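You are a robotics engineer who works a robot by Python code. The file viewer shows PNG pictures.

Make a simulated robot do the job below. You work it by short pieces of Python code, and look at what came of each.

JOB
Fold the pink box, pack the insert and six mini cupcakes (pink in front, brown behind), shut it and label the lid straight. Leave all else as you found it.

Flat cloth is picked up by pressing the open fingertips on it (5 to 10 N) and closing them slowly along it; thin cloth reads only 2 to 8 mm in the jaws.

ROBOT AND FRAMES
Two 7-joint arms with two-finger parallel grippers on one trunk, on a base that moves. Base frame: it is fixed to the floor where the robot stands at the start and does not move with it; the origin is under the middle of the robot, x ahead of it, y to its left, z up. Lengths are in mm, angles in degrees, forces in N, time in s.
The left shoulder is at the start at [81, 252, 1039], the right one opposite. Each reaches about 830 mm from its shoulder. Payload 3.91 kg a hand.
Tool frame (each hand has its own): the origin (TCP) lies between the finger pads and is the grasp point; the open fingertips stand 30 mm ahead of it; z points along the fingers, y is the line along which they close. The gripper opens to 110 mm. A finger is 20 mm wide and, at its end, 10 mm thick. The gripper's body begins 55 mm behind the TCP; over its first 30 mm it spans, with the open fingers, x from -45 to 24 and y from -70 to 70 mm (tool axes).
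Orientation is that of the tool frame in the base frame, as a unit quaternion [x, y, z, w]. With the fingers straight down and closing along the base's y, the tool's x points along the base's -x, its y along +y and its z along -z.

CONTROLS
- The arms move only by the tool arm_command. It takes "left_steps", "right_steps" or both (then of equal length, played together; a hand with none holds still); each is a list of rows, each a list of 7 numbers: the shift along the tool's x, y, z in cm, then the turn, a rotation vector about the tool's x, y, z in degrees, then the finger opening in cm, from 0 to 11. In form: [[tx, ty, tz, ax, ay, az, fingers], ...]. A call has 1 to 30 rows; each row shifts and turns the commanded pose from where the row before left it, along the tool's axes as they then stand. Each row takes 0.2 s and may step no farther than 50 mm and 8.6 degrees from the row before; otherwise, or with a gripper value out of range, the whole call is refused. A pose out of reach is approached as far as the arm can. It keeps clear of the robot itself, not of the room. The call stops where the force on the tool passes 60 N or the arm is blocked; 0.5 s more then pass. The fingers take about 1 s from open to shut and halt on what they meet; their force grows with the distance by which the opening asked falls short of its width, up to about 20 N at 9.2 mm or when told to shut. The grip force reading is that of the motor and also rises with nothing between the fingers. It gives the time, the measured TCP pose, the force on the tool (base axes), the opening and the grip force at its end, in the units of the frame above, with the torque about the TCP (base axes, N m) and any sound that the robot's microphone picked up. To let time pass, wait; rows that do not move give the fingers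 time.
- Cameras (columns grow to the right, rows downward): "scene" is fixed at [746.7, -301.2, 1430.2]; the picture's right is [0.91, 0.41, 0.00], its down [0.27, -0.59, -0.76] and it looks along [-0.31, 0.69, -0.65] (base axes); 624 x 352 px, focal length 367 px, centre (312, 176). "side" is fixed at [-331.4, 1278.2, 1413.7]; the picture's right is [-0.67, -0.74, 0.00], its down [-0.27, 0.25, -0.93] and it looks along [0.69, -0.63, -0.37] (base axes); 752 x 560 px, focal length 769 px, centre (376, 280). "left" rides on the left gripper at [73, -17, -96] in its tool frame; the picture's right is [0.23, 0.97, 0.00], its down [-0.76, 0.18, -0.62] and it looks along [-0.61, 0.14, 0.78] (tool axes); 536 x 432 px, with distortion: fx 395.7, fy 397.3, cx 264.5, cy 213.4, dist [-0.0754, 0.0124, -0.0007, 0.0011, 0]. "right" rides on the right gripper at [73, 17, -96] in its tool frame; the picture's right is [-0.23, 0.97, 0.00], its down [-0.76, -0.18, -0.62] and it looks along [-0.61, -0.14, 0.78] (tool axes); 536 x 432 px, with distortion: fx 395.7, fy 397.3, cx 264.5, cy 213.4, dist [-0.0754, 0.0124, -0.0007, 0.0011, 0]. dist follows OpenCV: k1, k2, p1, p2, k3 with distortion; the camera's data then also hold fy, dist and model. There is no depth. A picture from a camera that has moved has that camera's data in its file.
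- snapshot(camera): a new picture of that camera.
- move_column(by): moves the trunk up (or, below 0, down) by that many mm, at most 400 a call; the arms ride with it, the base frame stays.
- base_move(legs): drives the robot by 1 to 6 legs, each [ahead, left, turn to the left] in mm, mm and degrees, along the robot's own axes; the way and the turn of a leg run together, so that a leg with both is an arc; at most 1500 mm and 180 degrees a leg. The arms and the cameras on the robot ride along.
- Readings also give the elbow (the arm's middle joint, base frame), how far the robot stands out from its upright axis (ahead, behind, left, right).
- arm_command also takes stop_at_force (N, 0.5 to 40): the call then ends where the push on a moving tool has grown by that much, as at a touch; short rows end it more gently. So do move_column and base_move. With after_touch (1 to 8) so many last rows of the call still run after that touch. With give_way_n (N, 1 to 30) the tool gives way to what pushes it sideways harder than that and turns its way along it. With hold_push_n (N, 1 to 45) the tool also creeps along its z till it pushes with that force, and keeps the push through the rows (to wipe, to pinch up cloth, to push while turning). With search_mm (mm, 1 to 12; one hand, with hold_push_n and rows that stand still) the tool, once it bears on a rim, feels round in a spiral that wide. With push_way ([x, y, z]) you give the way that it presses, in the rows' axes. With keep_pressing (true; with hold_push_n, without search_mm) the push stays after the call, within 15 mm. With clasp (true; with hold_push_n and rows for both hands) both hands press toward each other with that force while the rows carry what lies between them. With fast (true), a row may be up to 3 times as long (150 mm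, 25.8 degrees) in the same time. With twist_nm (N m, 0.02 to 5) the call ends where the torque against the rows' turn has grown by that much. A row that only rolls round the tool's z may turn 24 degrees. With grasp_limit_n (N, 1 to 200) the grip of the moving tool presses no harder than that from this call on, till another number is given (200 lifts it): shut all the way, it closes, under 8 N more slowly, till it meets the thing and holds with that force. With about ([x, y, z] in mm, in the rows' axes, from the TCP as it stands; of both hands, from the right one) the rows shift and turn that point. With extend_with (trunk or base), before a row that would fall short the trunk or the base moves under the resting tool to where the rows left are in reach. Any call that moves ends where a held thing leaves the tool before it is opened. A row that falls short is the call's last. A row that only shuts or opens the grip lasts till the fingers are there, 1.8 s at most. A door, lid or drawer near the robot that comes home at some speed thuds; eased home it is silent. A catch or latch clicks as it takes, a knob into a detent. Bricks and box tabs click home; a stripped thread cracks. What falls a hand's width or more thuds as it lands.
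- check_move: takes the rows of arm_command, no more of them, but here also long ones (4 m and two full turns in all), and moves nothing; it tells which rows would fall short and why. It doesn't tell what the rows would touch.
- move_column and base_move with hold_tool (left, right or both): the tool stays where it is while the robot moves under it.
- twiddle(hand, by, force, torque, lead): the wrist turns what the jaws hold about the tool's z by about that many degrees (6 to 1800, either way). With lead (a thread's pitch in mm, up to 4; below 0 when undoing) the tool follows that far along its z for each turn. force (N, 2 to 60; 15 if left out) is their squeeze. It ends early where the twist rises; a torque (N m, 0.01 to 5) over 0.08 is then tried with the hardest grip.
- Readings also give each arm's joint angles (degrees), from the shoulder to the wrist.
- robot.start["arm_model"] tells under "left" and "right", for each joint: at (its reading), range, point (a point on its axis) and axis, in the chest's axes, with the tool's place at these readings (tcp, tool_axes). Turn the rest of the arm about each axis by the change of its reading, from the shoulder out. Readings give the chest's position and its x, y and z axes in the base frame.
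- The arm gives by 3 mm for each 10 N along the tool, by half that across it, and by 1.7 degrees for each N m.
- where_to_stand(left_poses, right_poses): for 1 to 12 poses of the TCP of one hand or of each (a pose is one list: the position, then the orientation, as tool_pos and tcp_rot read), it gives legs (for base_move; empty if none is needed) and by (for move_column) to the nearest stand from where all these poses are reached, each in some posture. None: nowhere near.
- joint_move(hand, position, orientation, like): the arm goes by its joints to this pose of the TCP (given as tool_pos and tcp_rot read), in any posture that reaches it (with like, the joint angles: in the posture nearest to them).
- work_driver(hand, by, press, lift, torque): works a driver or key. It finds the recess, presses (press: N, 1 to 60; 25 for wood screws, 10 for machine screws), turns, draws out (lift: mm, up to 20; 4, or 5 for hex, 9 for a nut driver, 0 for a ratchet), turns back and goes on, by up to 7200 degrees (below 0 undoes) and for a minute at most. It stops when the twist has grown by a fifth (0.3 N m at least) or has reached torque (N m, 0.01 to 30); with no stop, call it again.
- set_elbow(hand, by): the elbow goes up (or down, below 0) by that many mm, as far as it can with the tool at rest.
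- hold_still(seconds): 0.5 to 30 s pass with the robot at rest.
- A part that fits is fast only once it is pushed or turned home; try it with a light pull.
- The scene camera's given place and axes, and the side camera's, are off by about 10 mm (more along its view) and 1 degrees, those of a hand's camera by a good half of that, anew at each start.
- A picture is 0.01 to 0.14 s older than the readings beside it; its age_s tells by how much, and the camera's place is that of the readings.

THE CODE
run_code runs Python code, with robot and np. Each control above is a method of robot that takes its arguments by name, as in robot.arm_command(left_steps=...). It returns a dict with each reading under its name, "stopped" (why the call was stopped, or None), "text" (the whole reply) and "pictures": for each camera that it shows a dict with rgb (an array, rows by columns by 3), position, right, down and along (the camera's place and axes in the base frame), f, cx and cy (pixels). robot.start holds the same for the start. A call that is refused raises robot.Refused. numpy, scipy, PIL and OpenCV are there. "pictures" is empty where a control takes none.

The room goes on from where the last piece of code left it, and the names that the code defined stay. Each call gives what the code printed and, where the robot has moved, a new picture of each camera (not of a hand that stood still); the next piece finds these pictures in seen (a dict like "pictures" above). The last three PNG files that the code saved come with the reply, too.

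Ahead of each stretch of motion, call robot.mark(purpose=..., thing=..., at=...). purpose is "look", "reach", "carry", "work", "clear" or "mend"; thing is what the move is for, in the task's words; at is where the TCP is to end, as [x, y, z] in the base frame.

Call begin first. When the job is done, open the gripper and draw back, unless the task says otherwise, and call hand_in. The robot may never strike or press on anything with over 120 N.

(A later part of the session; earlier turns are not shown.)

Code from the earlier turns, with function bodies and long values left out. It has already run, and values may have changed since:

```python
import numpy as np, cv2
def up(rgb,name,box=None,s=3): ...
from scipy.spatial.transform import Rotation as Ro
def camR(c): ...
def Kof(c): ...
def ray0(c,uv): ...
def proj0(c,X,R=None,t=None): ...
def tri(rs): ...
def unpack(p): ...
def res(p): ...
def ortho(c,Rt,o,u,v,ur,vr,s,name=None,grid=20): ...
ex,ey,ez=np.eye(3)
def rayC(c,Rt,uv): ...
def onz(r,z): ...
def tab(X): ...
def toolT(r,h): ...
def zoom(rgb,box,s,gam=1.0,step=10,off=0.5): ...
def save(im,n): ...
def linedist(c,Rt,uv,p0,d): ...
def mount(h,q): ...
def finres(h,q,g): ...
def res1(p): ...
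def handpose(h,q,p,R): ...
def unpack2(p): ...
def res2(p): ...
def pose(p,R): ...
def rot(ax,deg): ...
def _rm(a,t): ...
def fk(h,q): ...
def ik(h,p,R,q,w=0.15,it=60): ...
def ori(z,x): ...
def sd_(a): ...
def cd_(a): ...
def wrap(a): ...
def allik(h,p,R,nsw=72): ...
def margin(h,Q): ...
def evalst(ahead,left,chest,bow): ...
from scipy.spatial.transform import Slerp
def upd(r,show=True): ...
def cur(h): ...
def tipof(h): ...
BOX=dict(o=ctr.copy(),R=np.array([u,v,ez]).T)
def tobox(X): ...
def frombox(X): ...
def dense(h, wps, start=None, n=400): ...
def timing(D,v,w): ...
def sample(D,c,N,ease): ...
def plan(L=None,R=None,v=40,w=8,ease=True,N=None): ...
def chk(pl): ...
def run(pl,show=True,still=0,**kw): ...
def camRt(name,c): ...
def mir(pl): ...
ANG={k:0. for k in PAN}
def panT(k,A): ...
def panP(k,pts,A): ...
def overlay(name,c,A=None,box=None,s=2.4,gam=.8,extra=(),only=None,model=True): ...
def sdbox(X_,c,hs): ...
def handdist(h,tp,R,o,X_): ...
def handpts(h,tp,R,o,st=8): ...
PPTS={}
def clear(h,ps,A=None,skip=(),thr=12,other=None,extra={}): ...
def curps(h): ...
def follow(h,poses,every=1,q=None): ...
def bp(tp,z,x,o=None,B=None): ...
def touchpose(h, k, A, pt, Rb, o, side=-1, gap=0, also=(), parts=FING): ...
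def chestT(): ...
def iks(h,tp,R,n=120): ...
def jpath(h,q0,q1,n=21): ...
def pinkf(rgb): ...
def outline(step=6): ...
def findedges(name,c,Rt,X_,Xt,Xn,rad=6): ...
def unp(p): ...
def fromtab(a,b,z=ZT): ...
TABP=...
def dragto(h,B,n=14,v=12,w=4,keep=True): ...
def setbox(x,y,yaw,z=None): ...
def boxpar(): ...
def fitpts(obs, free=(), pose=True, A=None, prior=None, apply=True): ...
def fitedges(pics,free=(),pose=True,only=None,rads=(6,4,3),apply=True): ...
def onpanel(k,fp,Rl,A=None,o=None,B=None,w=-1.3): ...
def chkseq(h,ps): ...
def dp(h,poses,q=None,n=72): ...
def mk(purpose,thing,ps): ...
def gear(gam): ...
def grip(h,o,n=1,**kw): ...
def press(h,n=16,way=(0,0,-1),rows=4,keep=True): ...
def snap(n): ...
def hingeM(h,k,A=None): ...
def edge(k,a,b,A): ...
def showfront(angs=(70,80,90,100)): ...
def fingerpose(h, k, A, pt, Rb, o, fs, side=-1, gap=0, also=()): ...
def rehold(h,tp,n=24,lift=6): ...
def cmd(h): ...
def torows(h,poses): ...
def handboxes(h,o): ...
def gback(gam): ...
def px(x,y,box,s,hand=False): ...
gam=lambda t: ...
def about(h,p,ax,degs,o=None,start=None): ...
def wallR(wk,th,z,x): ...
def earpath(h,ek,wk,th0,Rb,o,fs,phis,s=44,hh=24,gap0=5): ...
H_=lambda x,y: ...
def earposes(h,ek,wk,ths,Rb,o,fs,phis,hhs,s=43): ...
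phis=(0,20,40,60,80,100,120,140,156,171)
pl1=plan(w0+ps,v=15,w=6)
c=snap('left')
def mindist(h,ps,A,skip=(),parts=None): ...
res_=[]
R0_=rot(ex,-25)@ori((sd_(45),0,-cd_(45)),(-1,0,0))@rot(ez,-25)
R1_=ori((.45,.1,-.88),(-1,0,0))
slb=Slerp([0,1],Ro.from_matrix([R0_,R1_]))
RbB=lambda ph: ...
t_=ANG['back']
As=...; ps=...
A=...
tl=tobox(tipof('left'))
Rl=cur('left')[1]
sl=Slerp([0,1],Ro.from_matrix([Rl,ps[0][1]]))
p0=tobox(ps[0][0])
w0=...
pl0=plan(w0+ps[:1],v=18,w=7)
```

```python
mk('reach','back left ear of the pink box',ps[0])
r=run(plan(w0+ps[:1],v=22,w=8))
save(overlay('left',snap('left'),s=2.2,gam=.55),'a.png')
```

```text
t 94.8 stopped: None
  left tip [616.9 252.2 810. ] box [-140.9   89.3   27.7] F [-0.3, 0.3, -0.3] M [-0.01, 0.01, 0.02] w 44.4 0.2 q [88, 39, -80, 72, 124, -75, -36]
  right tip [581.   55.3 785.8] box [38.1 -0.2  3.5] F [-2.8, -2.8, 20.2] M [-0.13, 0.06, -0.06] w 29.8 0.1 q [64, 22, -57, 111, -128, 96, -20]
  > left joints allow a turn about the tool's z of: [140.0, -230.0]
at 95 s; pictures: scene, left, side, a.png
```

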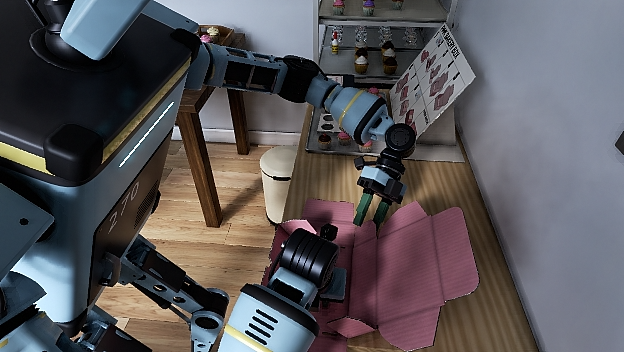

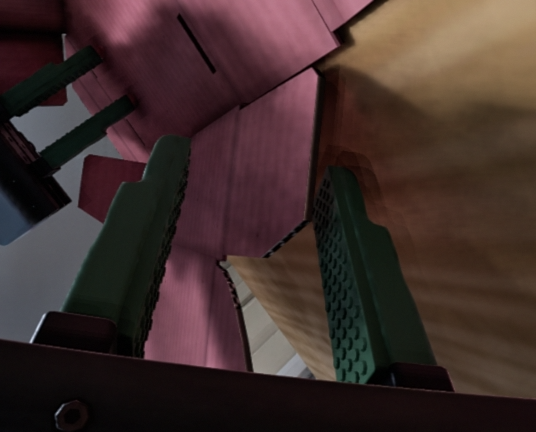

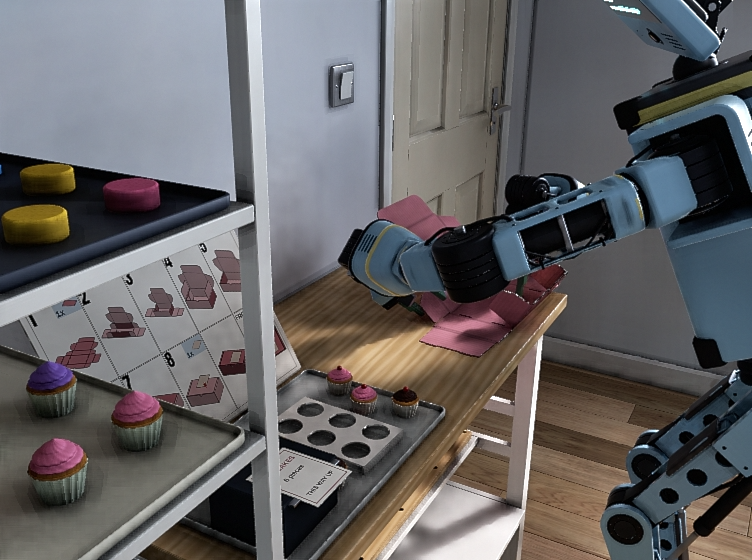

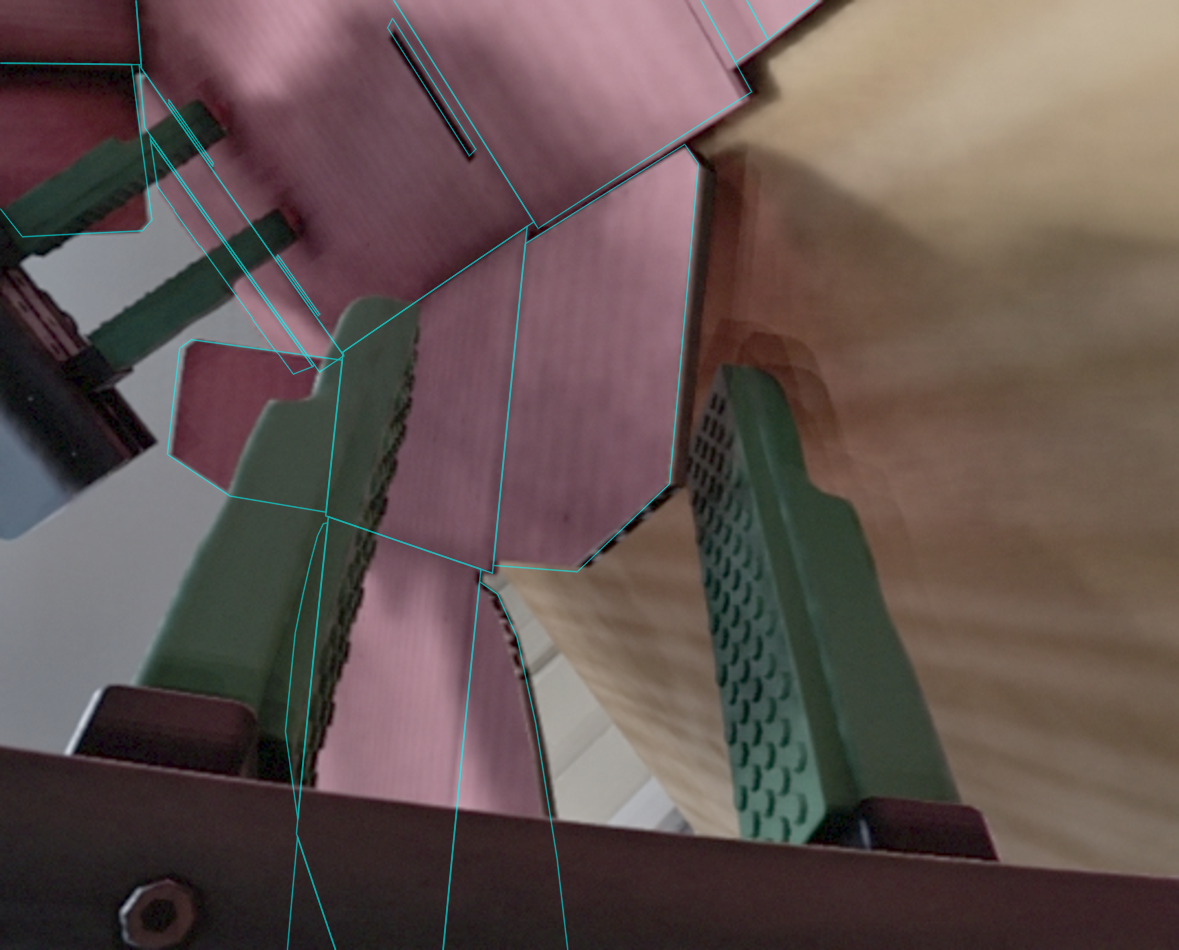

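```python
mk('work','fold in the back left ear of the pink box',ps[-1])
r=run(plan(ps[1:],v=15,w=6),still=1); A=As[-1]
c=snap('left'); save(overlay('left',c,A,s=2.2,gam=.55),'a.png')
```

```text
t 98.1 stopped: None
  left tip [614.7 167.9 800.8] box [-60.6  63.6  18.5] F [-0.5, 0.4, 0.5] M [-0.02, 0.01, 0.0] w 4.2 0.1 q [95, 39, -90, 106, 77, -54, -27]
  right tip [582.7  55.  785. ] box [38.8  1.3  2.7] F [-1.2, -3.1, 19.9] M [-0.12, 0.04, -0.05] w 29.9 0.1 q [64, 22, -57, 111, -128, 96, -20]
  > left joints allow a turn about the tool's z of: [150.0, -250.0]
at 98 s; pictures: scene, left, side, a.png
```

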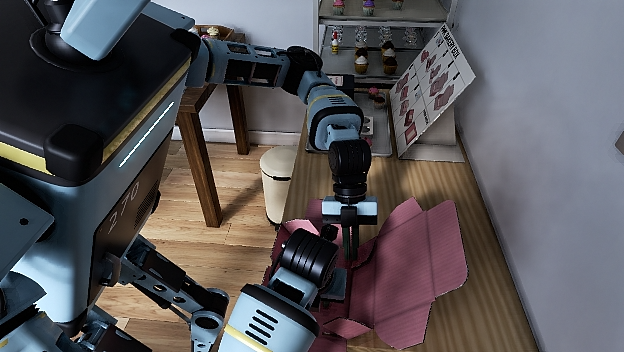

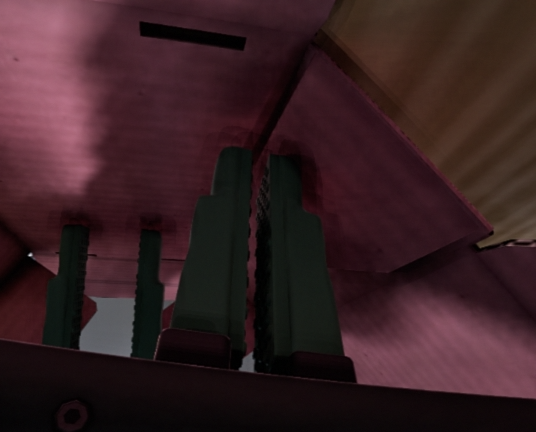

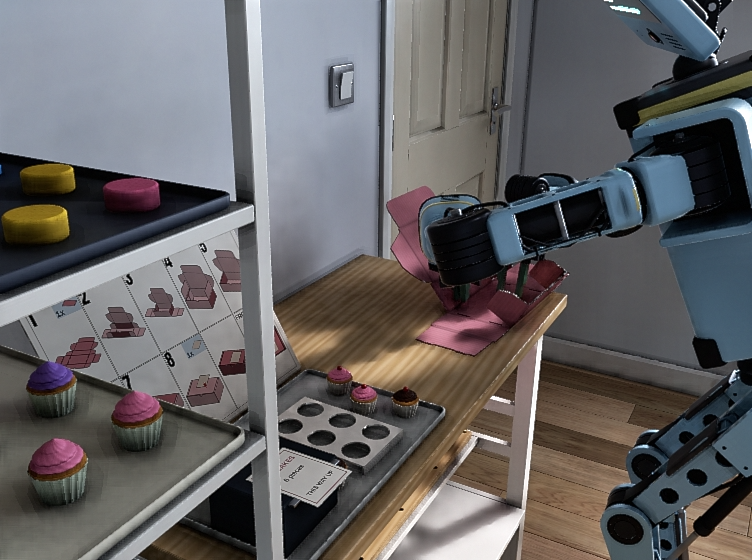

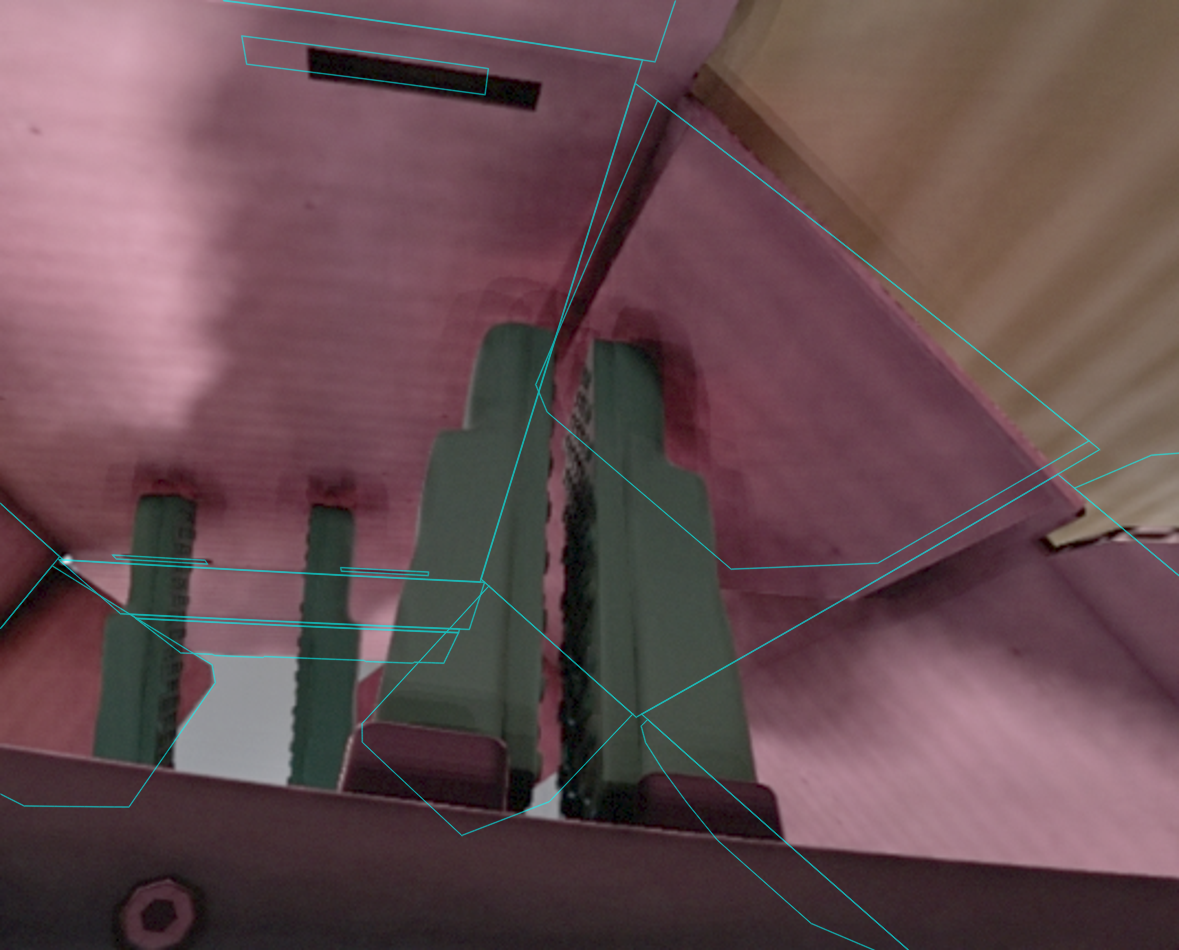

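```python
c=seen['left']
fitpts([('left',c,'base',(-101,49),H_(538,96)),('left',c,'base',(-101,21),H_(308,63)),('left',c,'base',(106,-68),H_(66,560)),('left',c,'back',(-104,134.5),H_(1085,512))],free=['back'])
ANG.update(beL=86)
tl=tobox(tipof('left')); Rl=cur('left')[1]; pc=bp((-104,8,102),(sd_(8),0,-cd_(8)),(-1,0,0),110); sl=Slerp([0,1],Ro.from_matrix([Rl,pc[1]]))
w=[(frombox(tl+[-6,-14,20]),sl(.05).as_matrix(),4),(frombox((-88,28,72)),sl(.4).as_matrix(),10),(frombox((-102,14,98)),sl(.8).as_matrix(),50),pc]
pl=plan(w,v=22,w=8); chk(pl); print([clear('left',p_,other=curps('right')) for p_ in pl['left']])
mk('reach','left ears of the pink box',pc)
r=run(pl,still=1)
c=snap('left'); cd2=snap('side'); cs_=snap('scene')
save(overlay('left',c,s=2.2,gam=.55),'a.png'); save(overlay('side',cd2,box=(380,170,600,370),s=5),'b.png'); save(overlay('scene',cs_,box=(230,170,490,352),s=4.5),'c.png')
```

```text
box [575.1  92.5 -74.9] tab [109.  116.6] yaw/table -3.7 {'back': np.float64(48.8)} res [-0.2  1.7 -2.8  0.9 -0.9 -1.   3.4  2.7]
check: every row is in reach
[['fin+/beL 7'], ['fin+/beL 11'], ['fin+/beL 11'], ['tip+/beL 11'], ['tip+/beL 11'], [], [], [], []]
t 100.3 stopped: None
  left tip [554.9 194.6 884.5] box [-103.9    7.2  102.2] F [0.3, 0.1, 0.1] M [0.0, 0.01, -0.02] w 109.7 0.1 q [109, 38, -91, 117, 85, -80, -14]
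  right tip [582.7  55.  785. ] box [38.1 -2.5  2.7] F [-1.1, -2.5, 19.4] M [-0.15, 0.06, -0.07] w 29.9 0.0 q [64, 22, -57, 111, -128, 96, -20]
  > left joints allow a turn about the tool's z of: [150.0, -190.0]
at 100 s; pictures: scene, left, side, a.png, b.png, c.png
```

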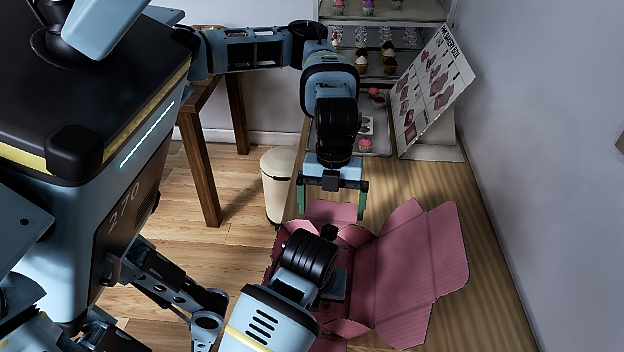

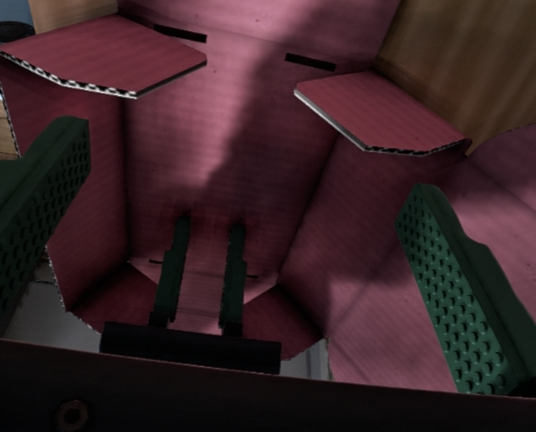

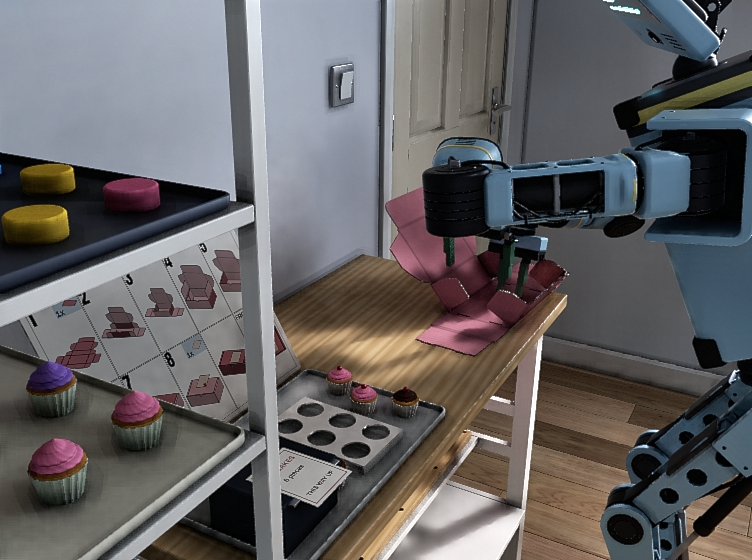

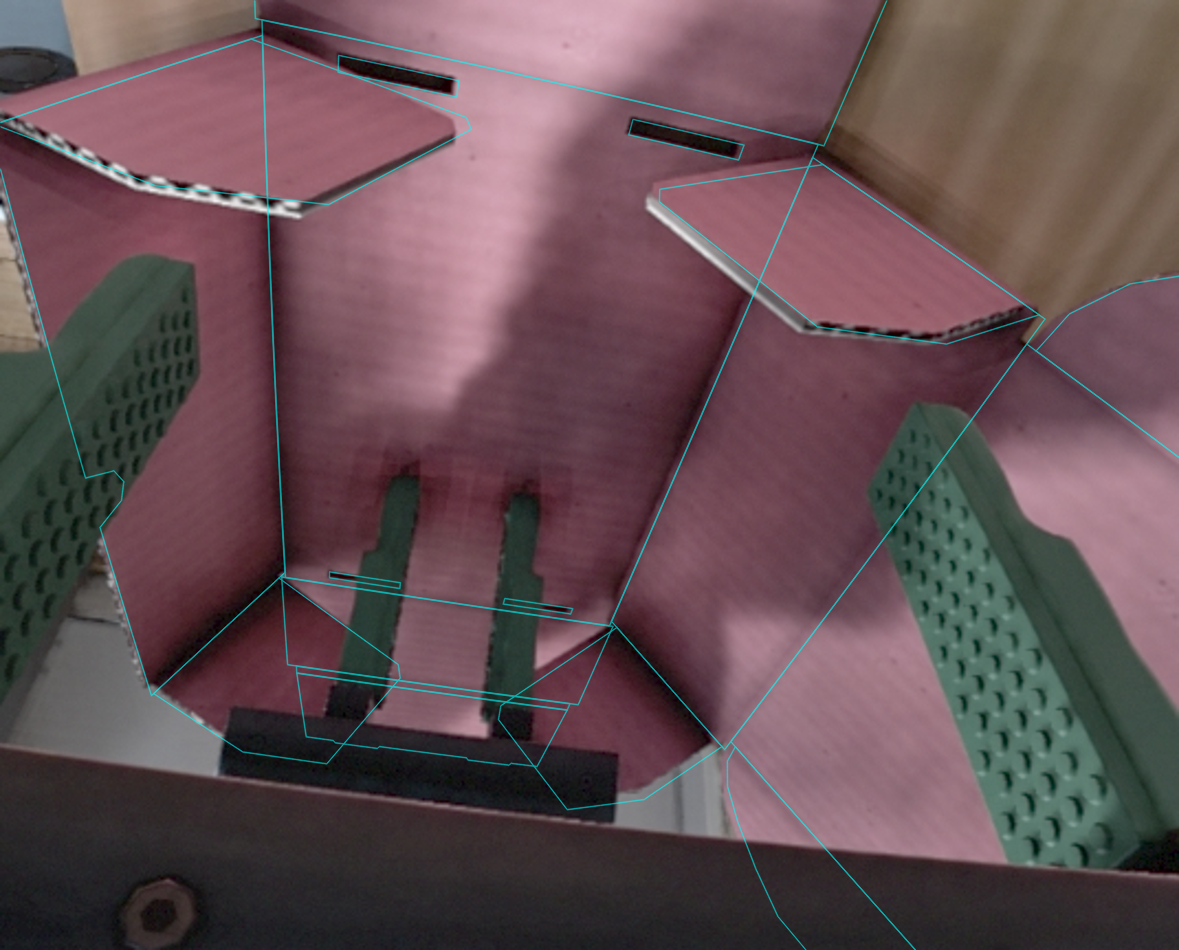

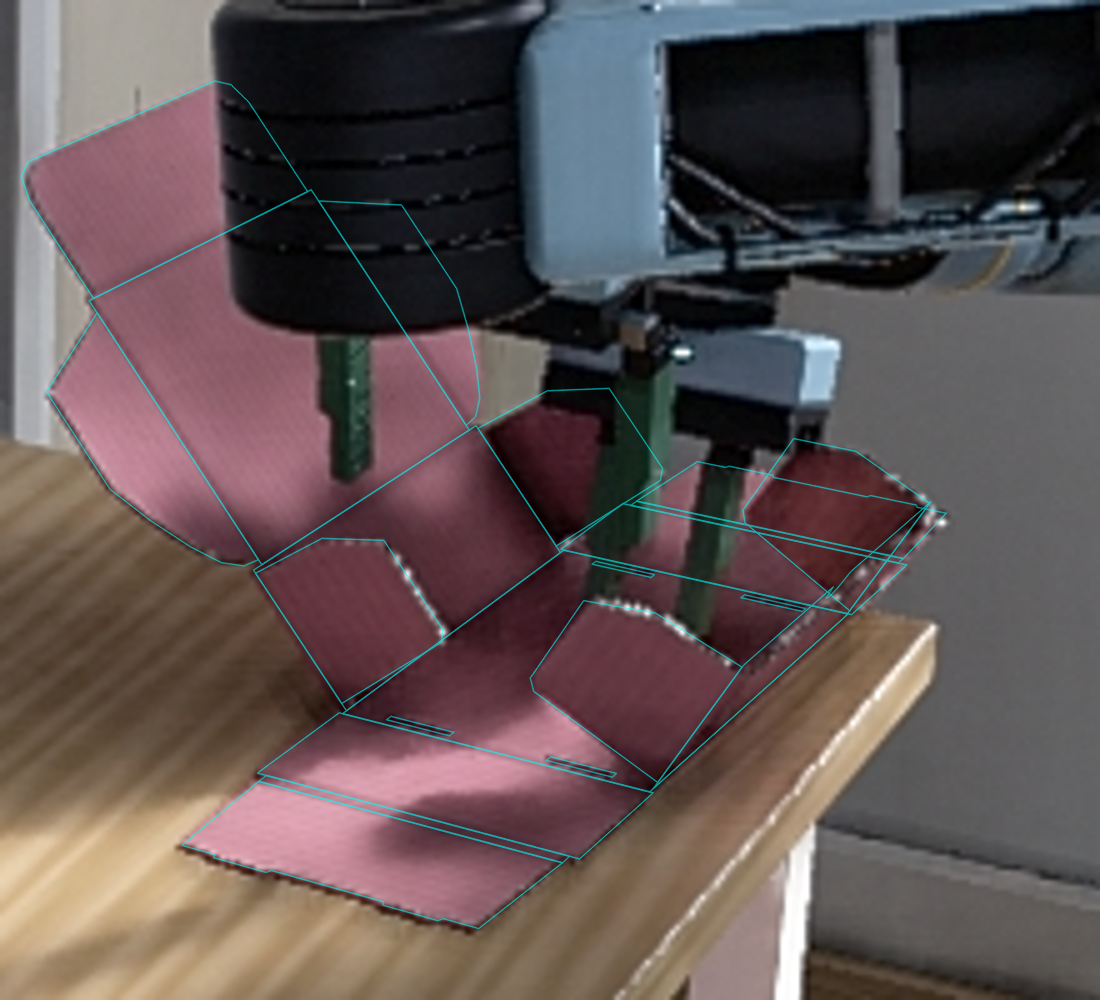

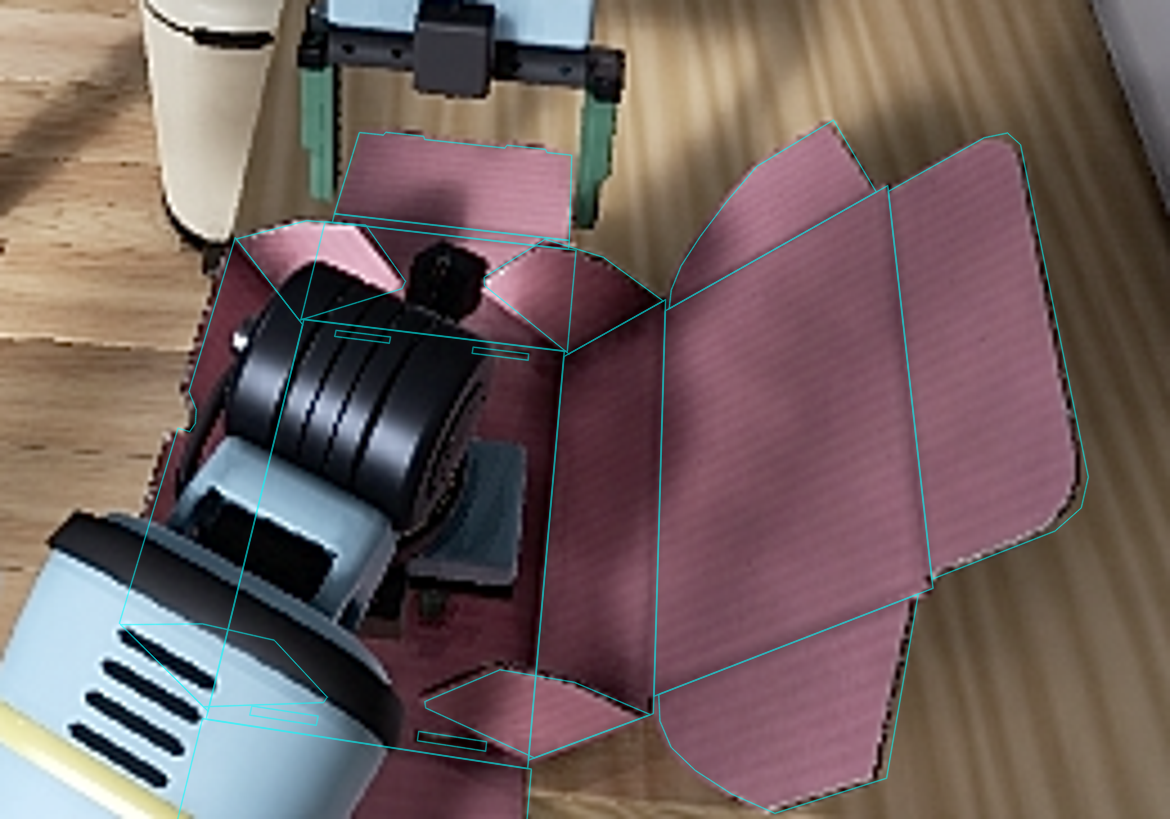

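```python
fitpts([('left',c,'base',(-101,49),H_(741,151)),('left',c,'base',(-101,21),H_(630,128)),('left',c,'base',(-101,-21),H_(455,87)),('left',c,'base',(-101,-49),H_(339,64)),('left',c,'base',(106,-68),H_(283,577)),('left',c,'base',(106,68),H_(610,627)),
 ('left',c,'front',(104,-134),H_(152,689)),('left',c,'back',(104,134.5),H_(722,745)),('left',c,'feL',(-167,-116),H_(302,215)),('left',c,'beL',(-167,116),H_(803,331))],free=['front','back','feL','beL'])
def sideR(sg,psi,flip=False): return ori((-sg*sd_(psi),0,-cd_(psi)),(0,1 if flip else -1,0))
psR=[];AsR=[]
for al,psi in ((0,94),(15,92),(30,90),(45,87),(60,84),(75,82),(90,80),(104,78)):
    A=dict(ANG,outR=al); p_=fingerpose('right','inR',A,(107.5+100,-10),sideR(1,psi),50,1,gap=5 if al==0 else 0); psR.append(p_);AsR.append(A)
    print(al,tobox(p_[0]),clear('right',p_,A))
Rr=cur('right')[1]; tr=tobox(tipof('right')); p0=tobox(psR[0][0])
wR=[(frombox(tr+[2,0,30]),Rr,30),bp((85,-5,112),(-sd_(25),0,-cd_(25)),(-1,-.5,0),34),bp((225,-10,105),(-sd_(55),0,-cd_(55)),(-.25,-1,0),44),(frombox((285,-10,10)),BOX['R']@sideR(1,82),50),(frombox((270,-10,p0[2]-4)),psR[0][1],50),psR[0]]
hl=bp((-52,0,9),(sd_(8),0,-cd_(8)),(-1,0,0),30); tl=tobox(tipof('left'))
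wL=[(frombox(tl+[1,0,0]),None,100),(frombox(tl+[8,0,0]),None,70),(frombox((-62,2,92)),hl[1],40),(frombox((-52,0,50)),hl[1],30),hl]
pl=plan(wL,wR,v=34,w=8); print(len(pl['left'])); 
for i,(a,b) in enumerate(zip(pl['left'],pl['right'])): print(i,clear('left',a,other=b),clear('right',b))
chk(pl); print(chkseq('right',wR+psR[1:]))
```

```text
box [575.3  92.5 -74.6] tab [109.1 116.5] yaw/table -3.4 {'front': np.float64(59.2), 'back': np.float64(49.8), 'feL': np.float64(86.6), 'beL': np.float64(87.7)} res [-0.4  0.1 -0.3 -0.8  0.5  0.9 -1.   0.2 -0.1 -0.9  2.3 -1.4 -2.6  0.8  0.9  2.5  0.5 -0.   0.3  0.1]
0 [205.4 -10.  -45.5] ['fin+/inR 6']
15 [204.7 -10.  -10.1] ['tip+/inR 1']
30 [196.8 -10.   15.3] ['tip+/inR 1']
45 [183.3 -10.   37.3] ['tip+/inR 1']
60 [164.6 -10.   54.5] ['tip+/inR 1']
75 [141.7 -10.   65.8] ['tip+/inR 1']
90 [116.1 -10.   70.5] ['tip-/feR 10', 'tip-/outR 12', 'tip+/inR 1']
104 [ 92.1 -10.   68.3] ['tip-/feR -2', 'tip-/outR -1', 'tip+/inR 1']
22
0 [] []
1 [] []
2 [] []
3 [] []
4 [] []
5 [] []
6 [] []
7 [] []
8 [] []
9 [] []
10 [] []
11 [] []
12 [] []
13 [] []
14 [] []
15 [] []
16 [] []
17 [] []
18 [] []
19 [] []
20 [] ['fin+/inR 8']
21 ['tip+/base 9', 'tip-/table 10'] ['fin+/inR 6']
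check: right hand would fall short: row 17, 18, 19, 20 (row 17: joint 6, 7 at its end (1 is at the shoulder); short by 11.0 mm and 2.0 degrees; another posture of the arm reaches the last pose; with extend_with the robot looks for a place from which the rows are in reach)
right hand would fall short: row 4, 5, 6, 7, 8 (row 4: joint 7 at its end (1 is at the shoulder); short by 24.0 mm and 5.0 degrees; another posture of the arm reaches the last pose; with extend_with the robot looks for a place from which the rows are in reach)
at 100 s; pictures: scene, side
```

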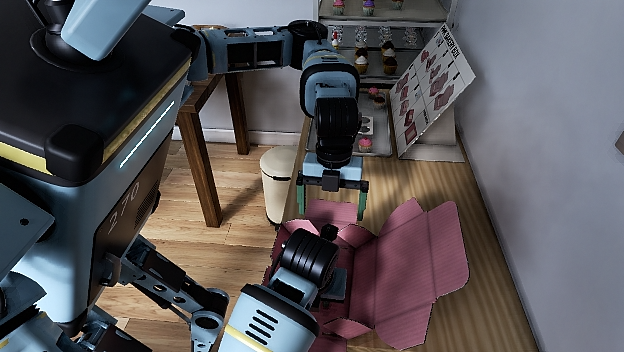

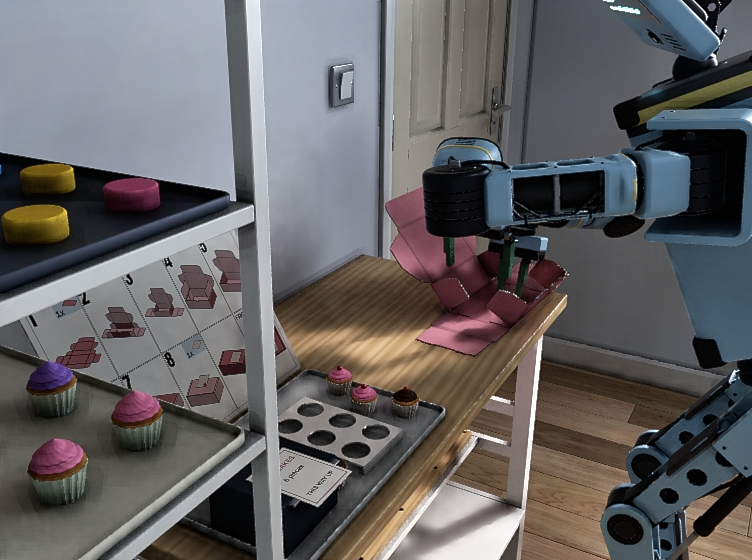

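```python
psR=[];AsR=[]
for al,psi,r_ in ((0,62,122),(15,62,118),(30,61,112),(45,60,106),(60,58,102),(75,56,100),(90,54,100),(104,52,100)):
    A=dict(ANG,outR=al); p_=touchpose('right','inR',A,(107.5+r_,-10),sideR(1,psi),6,gap=5 if al==0 else 0); psR.append(p_);AsR.append(A)
    print(al,tobox(p_[0]),clear('right',p_,A))
p0=tobox(psR[0][0])
wR=[(frombox(tr+[2,0,30]),Rr,28),bp((85,-5,112),(-sd_(25),0,-cd_(25)),(-1,-.5,0),20),bp((220,-10,100),(-sd_(48),0,-cd_(48)),(-.25,-1,0),10),(frombox((280,-10,25)),BOX['R']@sideR(1,60),6),(frombox((268,-10,p0[2]+6)),psR[0][1],6),psR[0]]
pl=plan(wL,wR,v=34,w=8); print(len(pl['left'])); 
for i,(a,b) in enumerate(zip(pl['left'],pl['right'])): 
    if clear('left',a,other=b) or clear('right',b): print(i,clear('left',a,other=b),clear('right',b))
chk(pl); print(chkseq('right',wR+psR[1:]))
follow('right',pl['right']+psR[1:],4)
```

```text
0 [229.5 -10.  -38.3] ['fin+/inR 6']
15 [228.3 -10.    5. ] ['fin+/inR 1']
30 [214.5 -10.   38.6] ['fin+/inR 1']
45 [192.8 -10.   64.6] ['tip+/inR 1']
60 [169.3 -10.   82.1] ['tip+/inR 1']
75 [143.4 -10.   93.9] ['tip+/inR 1']
90 [117.4 -10.  100. ] ['tip+/inR 1']
104 [ 91.  -10.   98.9] ['tip+/inR 1']
19
18 ['tip+/base 9', 'tip-/table 10'] ['fin+/inR 6']
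check: right hand would fall short: row 17 (row 17: joint 7 at its end (1 is at the shoulder); short by 19.0 mm and 1.0 degrees; another posture of the arm reaches the last pose; with extend_with the robot looks for a place from which the rows are in reach)
right hand would fall short: row 5, 6 (row 5: joint 7 at its end (1 is at the shoulder); short by 28.0 mm and 1.0 degrees; another posture of the arm reaches the last pose; with extend_with the robot looks for a place from which the rows are in reach)
   0 L407 m24 jump9 [  73.   25.  -66.  112. -121.   91.  -14.] [ 581. -302.  947.]
   4 L357 m21 jump10 [  80.   38.  -59.  123. -105.   86.  -40.] [ 597. -369. 1000.]
   8 L336 m16 jump13 [ 72.  60. -56. 128. -94.  64. -86.] [ 542. -482. 1032.]
   12 L384 m22 jump16 [  51.   74.  -42.  117.  -64.   55. -150.] [ 479. -540. 1056.]
   16 L478 m11 jump139 [ -55.  136.    7.   95. -139.  -53.  -76.] [ 618. -408. 1161.]
   20 L421 m16 jump7 [ -45.  130.   15.  109. -148.  -38.  -64.] [ 600. -435. 1196.]
   24 L361 m11 jump7 [ -37.  136.   26.  123. -151.  -17.  -47.] [ 608. -400. 1239.]
   25 L358 m6 jump5 [ -39.  141.   30.  123. -147.  -12.  -47.] [ 618. -376. 1241.]
at 100 s; pictures: scene, side
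```

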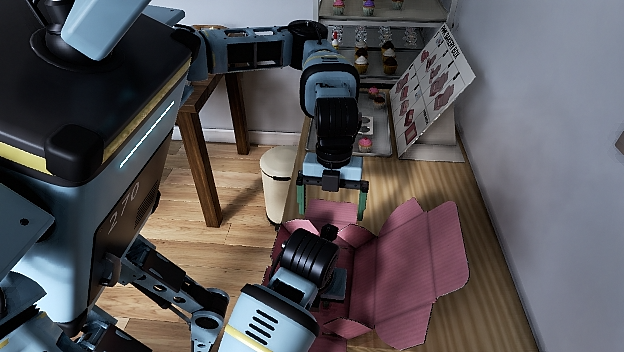

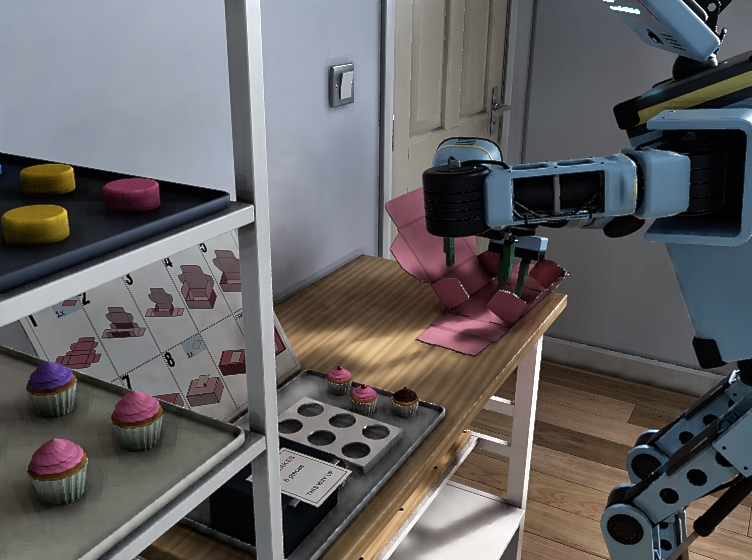

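```python
psR=[];AsR=[]
for al,psi,r_,ro in ((0,64,122,45),(15,63,118,42),(30,62,112,36),(45,60,106,30),(60,57,102,24),(75,54,100,18),(90,51,100,12),(104,48,100,8)):
    A=dict(ANG,outR=al); p_=touchpose('right','inR',A,(107.5+r_,-10),sideR(1,psi)@rot(ez,ro),4,gap=5 if al==0 else 0); psR.append(p_);AsR.append(A)
    print(al,tobox(p_[0]),clear('right',p_,A))
p0=tobox(psR[0][0])
wR=[(frombox(tr+[2,0,30]),Rr,28),(frombox((85,-5,112)),BOX['R']@sideR(1,25)@rot(ez,80),20),(frombox((220,-10,100)),BOX['R']@sideR(1,48)@rot(ez,60),10),(frombox((280,-10,25)),BOX['R']@sideR(1,60)@rot(ez,48),4),(frombox((268,-10,p0[2]+6)),psR[0][1],4),psR[0]]
pl=plan(wL,wR,v=34,w=8); print(len(pl['left'])); bad=False
for i,(a,b) in enumerate(zip(pl['left'],pl['right'])): 
    if clear('left',a,other=b) or clear('right',b): print(i,clear('left',a,other=b),clear('right',b))
t1=chk(pl)['text']; t2=chkseq('right',wR+psR[1:]); print(t2)
if 'every row' in t1 and 'every row' in t2:
    mk('reach','right side wall of the pink box',psR[0])
    r=run(pl,show=False); r=press('left',22,rows=5)
    save(overlay('right',snap('right'),s=2.2,gam=.55),'a.png'); save(overlay('left',snap('left'),s=2.2,gam=.55),'b.png')
```

```text
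0 [229.5 -10.  -38.1] ['fin+/inR 6']
15 [228.5 -10.    4.2] ['fin+/inR 1']
30 [215.1 -10.   37.7] ['fin+/inR 1']
45 [193.6 -10.   63.8] ['tip+/inR 1']
60 [169.6 -10.   81.9] ['tip+/inR 1']
75 [145.3 -10.   93.4] ['tip+/inR 1']
90 [118.4 -10.  100. ] ['tip+/inR 1']
104 [ 91.7 -10.   99.1] ['tip+/inR 1']
16
15 ['tip+/base 9', 'tip-/table 10'] ['fin+/inR 6']
check: every row is in reach
every row is in reach
t 106.1 stopped: None
  left tip [562.  144.1 785.2] box [-53.3   0.9   2.9] F [-3.7, 3.3, 23.5] M [0.2, 0.17, 0.01] w 29.8 0.0 q [100, 29, -97, 109, 73, -73, -10]
  right tip [ 624.2 -132.8  744.1] box [230.2 -12.6 -38.2] F [-0.6, -0.1, -0.1] M [-0.02, 0.06, 0.0] w 4.3 0.0 q [26, 47, -19, 95, -70, 68, -135]
  > left joints allow a turn about the tool's z of: [160.0, -210.0]
at 106 s; pictures: scene, right, left, side, a.png, b.png
```

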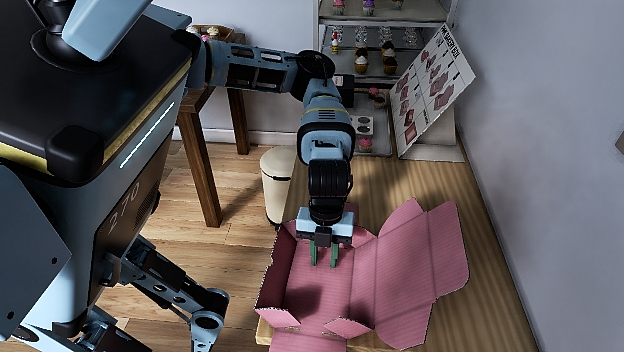

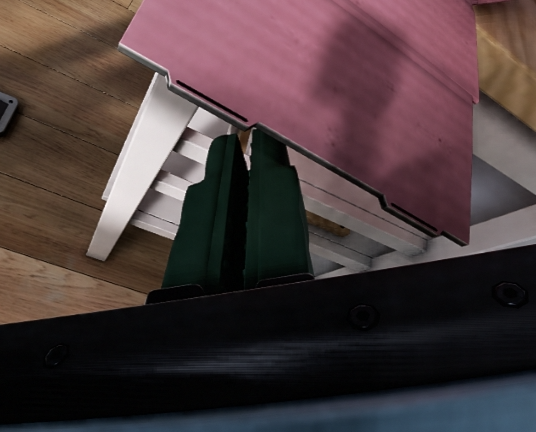

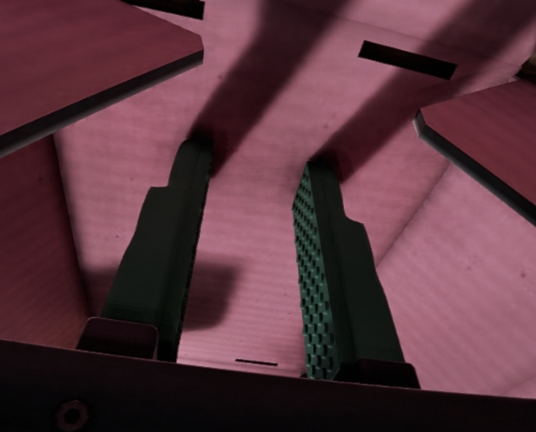

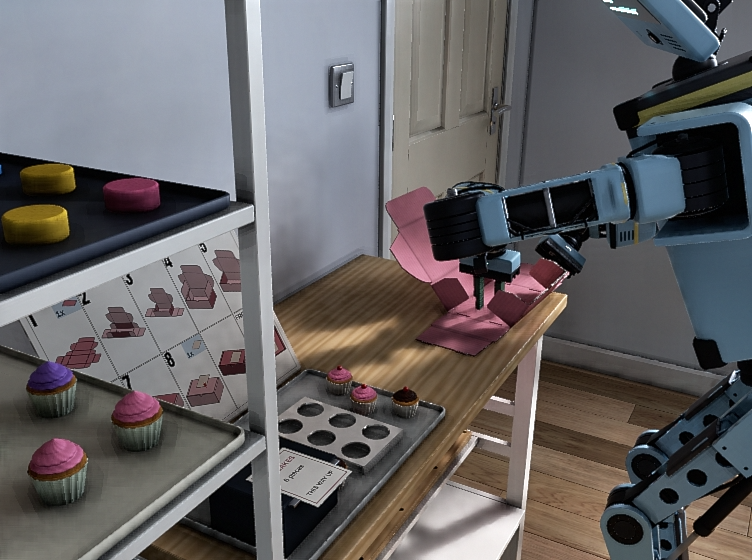

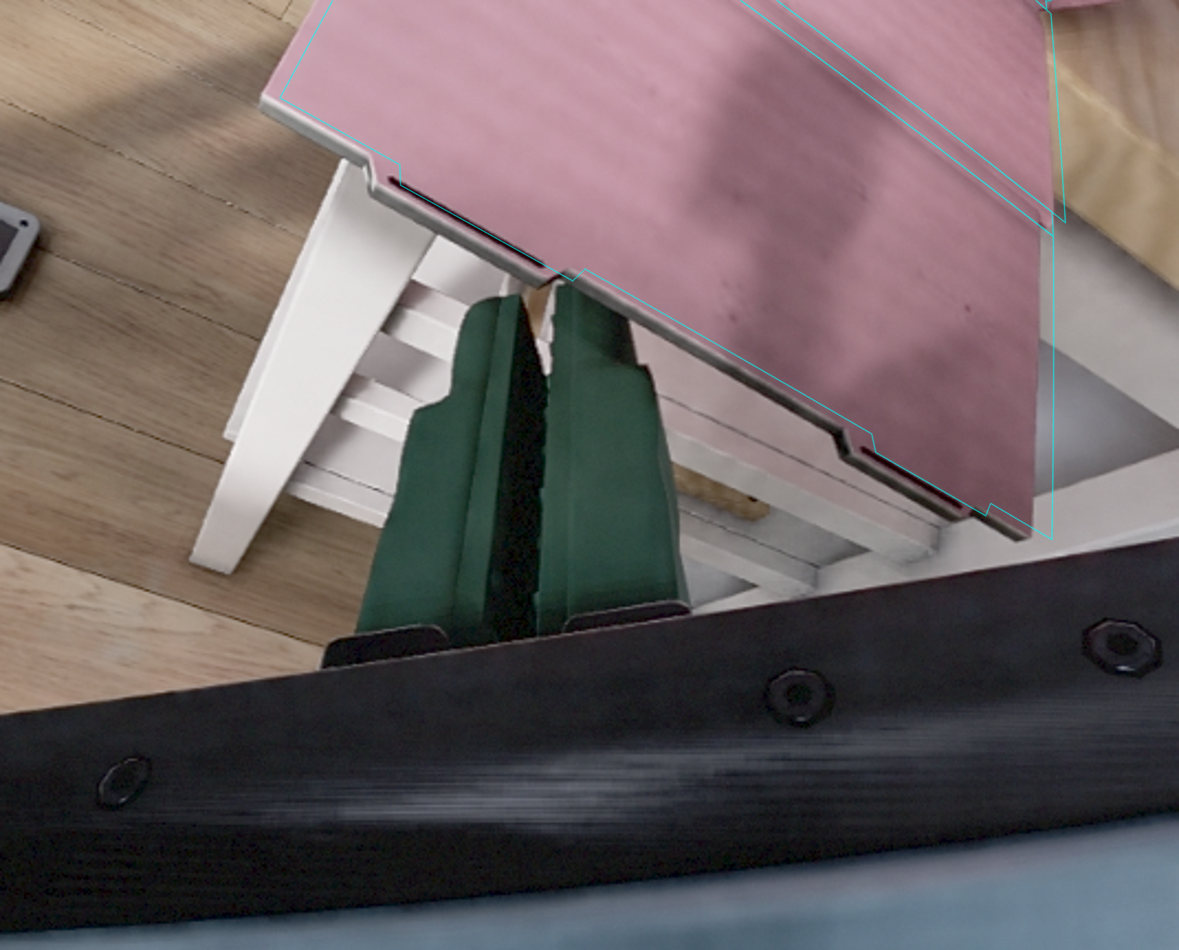

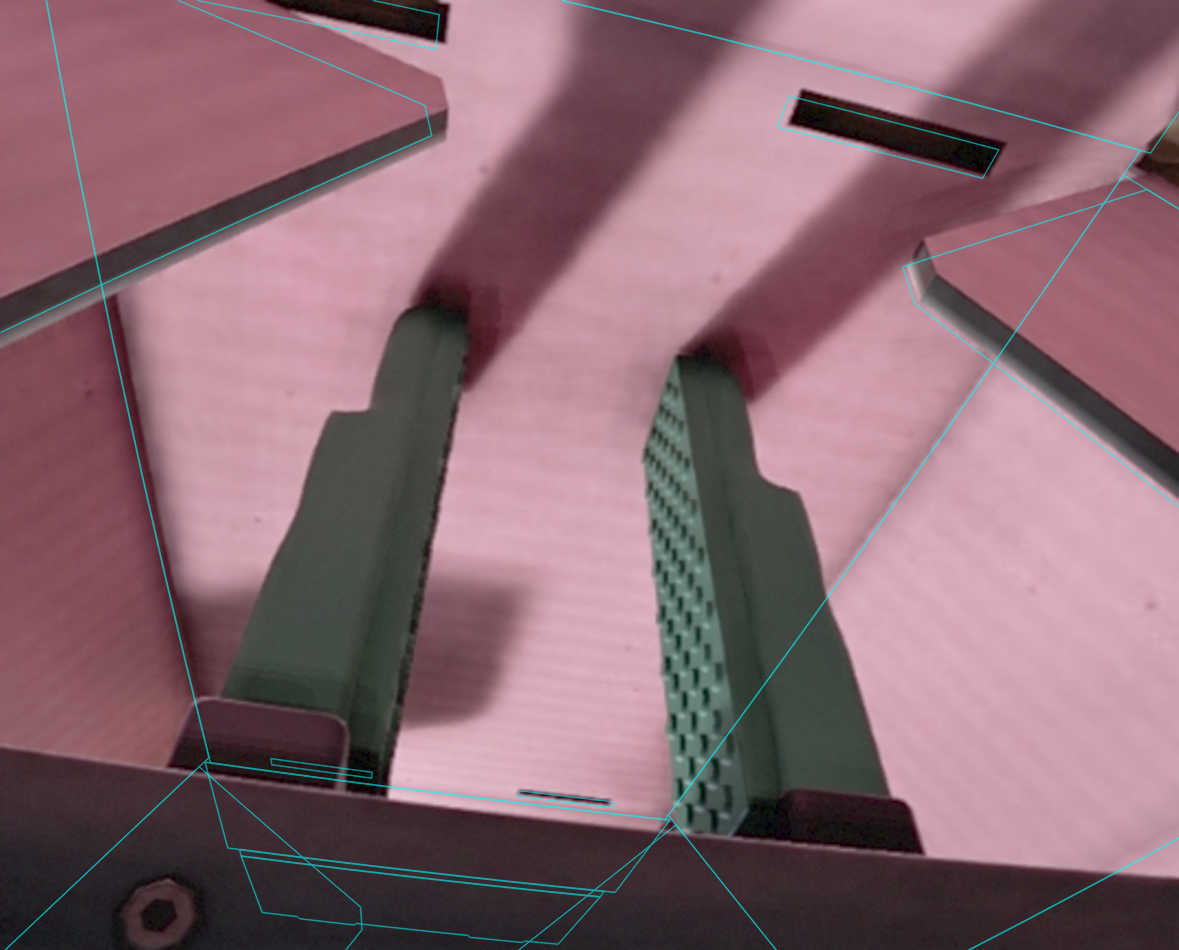

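```python
psR=[(a+BOX['R']@[0,9,0],b,c_) for a,b,c_ in psR]
mk('work','fold up the right side wall of the pink box',psR[-1])
r=run(plan(None,psR,v=18,w=6),still=2); A=AsR[-1]; print('M',hingeM('right','outR',A))
save(overlay('right',snap('right'),A,s=2.2,gam=.55),'a.png'); save(overlay('side',snap('side'),A,box=(400,170,620,370),s=5),'b.png')
```

```text
t 110.1 stopped: None
  left tip [562.1 144.1 785.2] box [-53.2   1.    2.9] F [-3.0, 3.2, 21.7] M [0.25, 0.18, -0.01] w 29.8 0.0 q [100, 28, -97, 109, 73, -73, -10]
  right tip [598.1   2.9 881.2] box [92.5 -1.7 98.9] F [0.9, -1.2, 1.4] M [0.04, -0.01, 0.02] w 4.3 0.0 q [53, 41, -35, 122, -99, 73, -117]
  > right joints allow a turn about the tool's z of: [300.0, -50.0]
M -0.19188309735667558
at 110 s; pictures: scene, right, side, a.png, b.png
```

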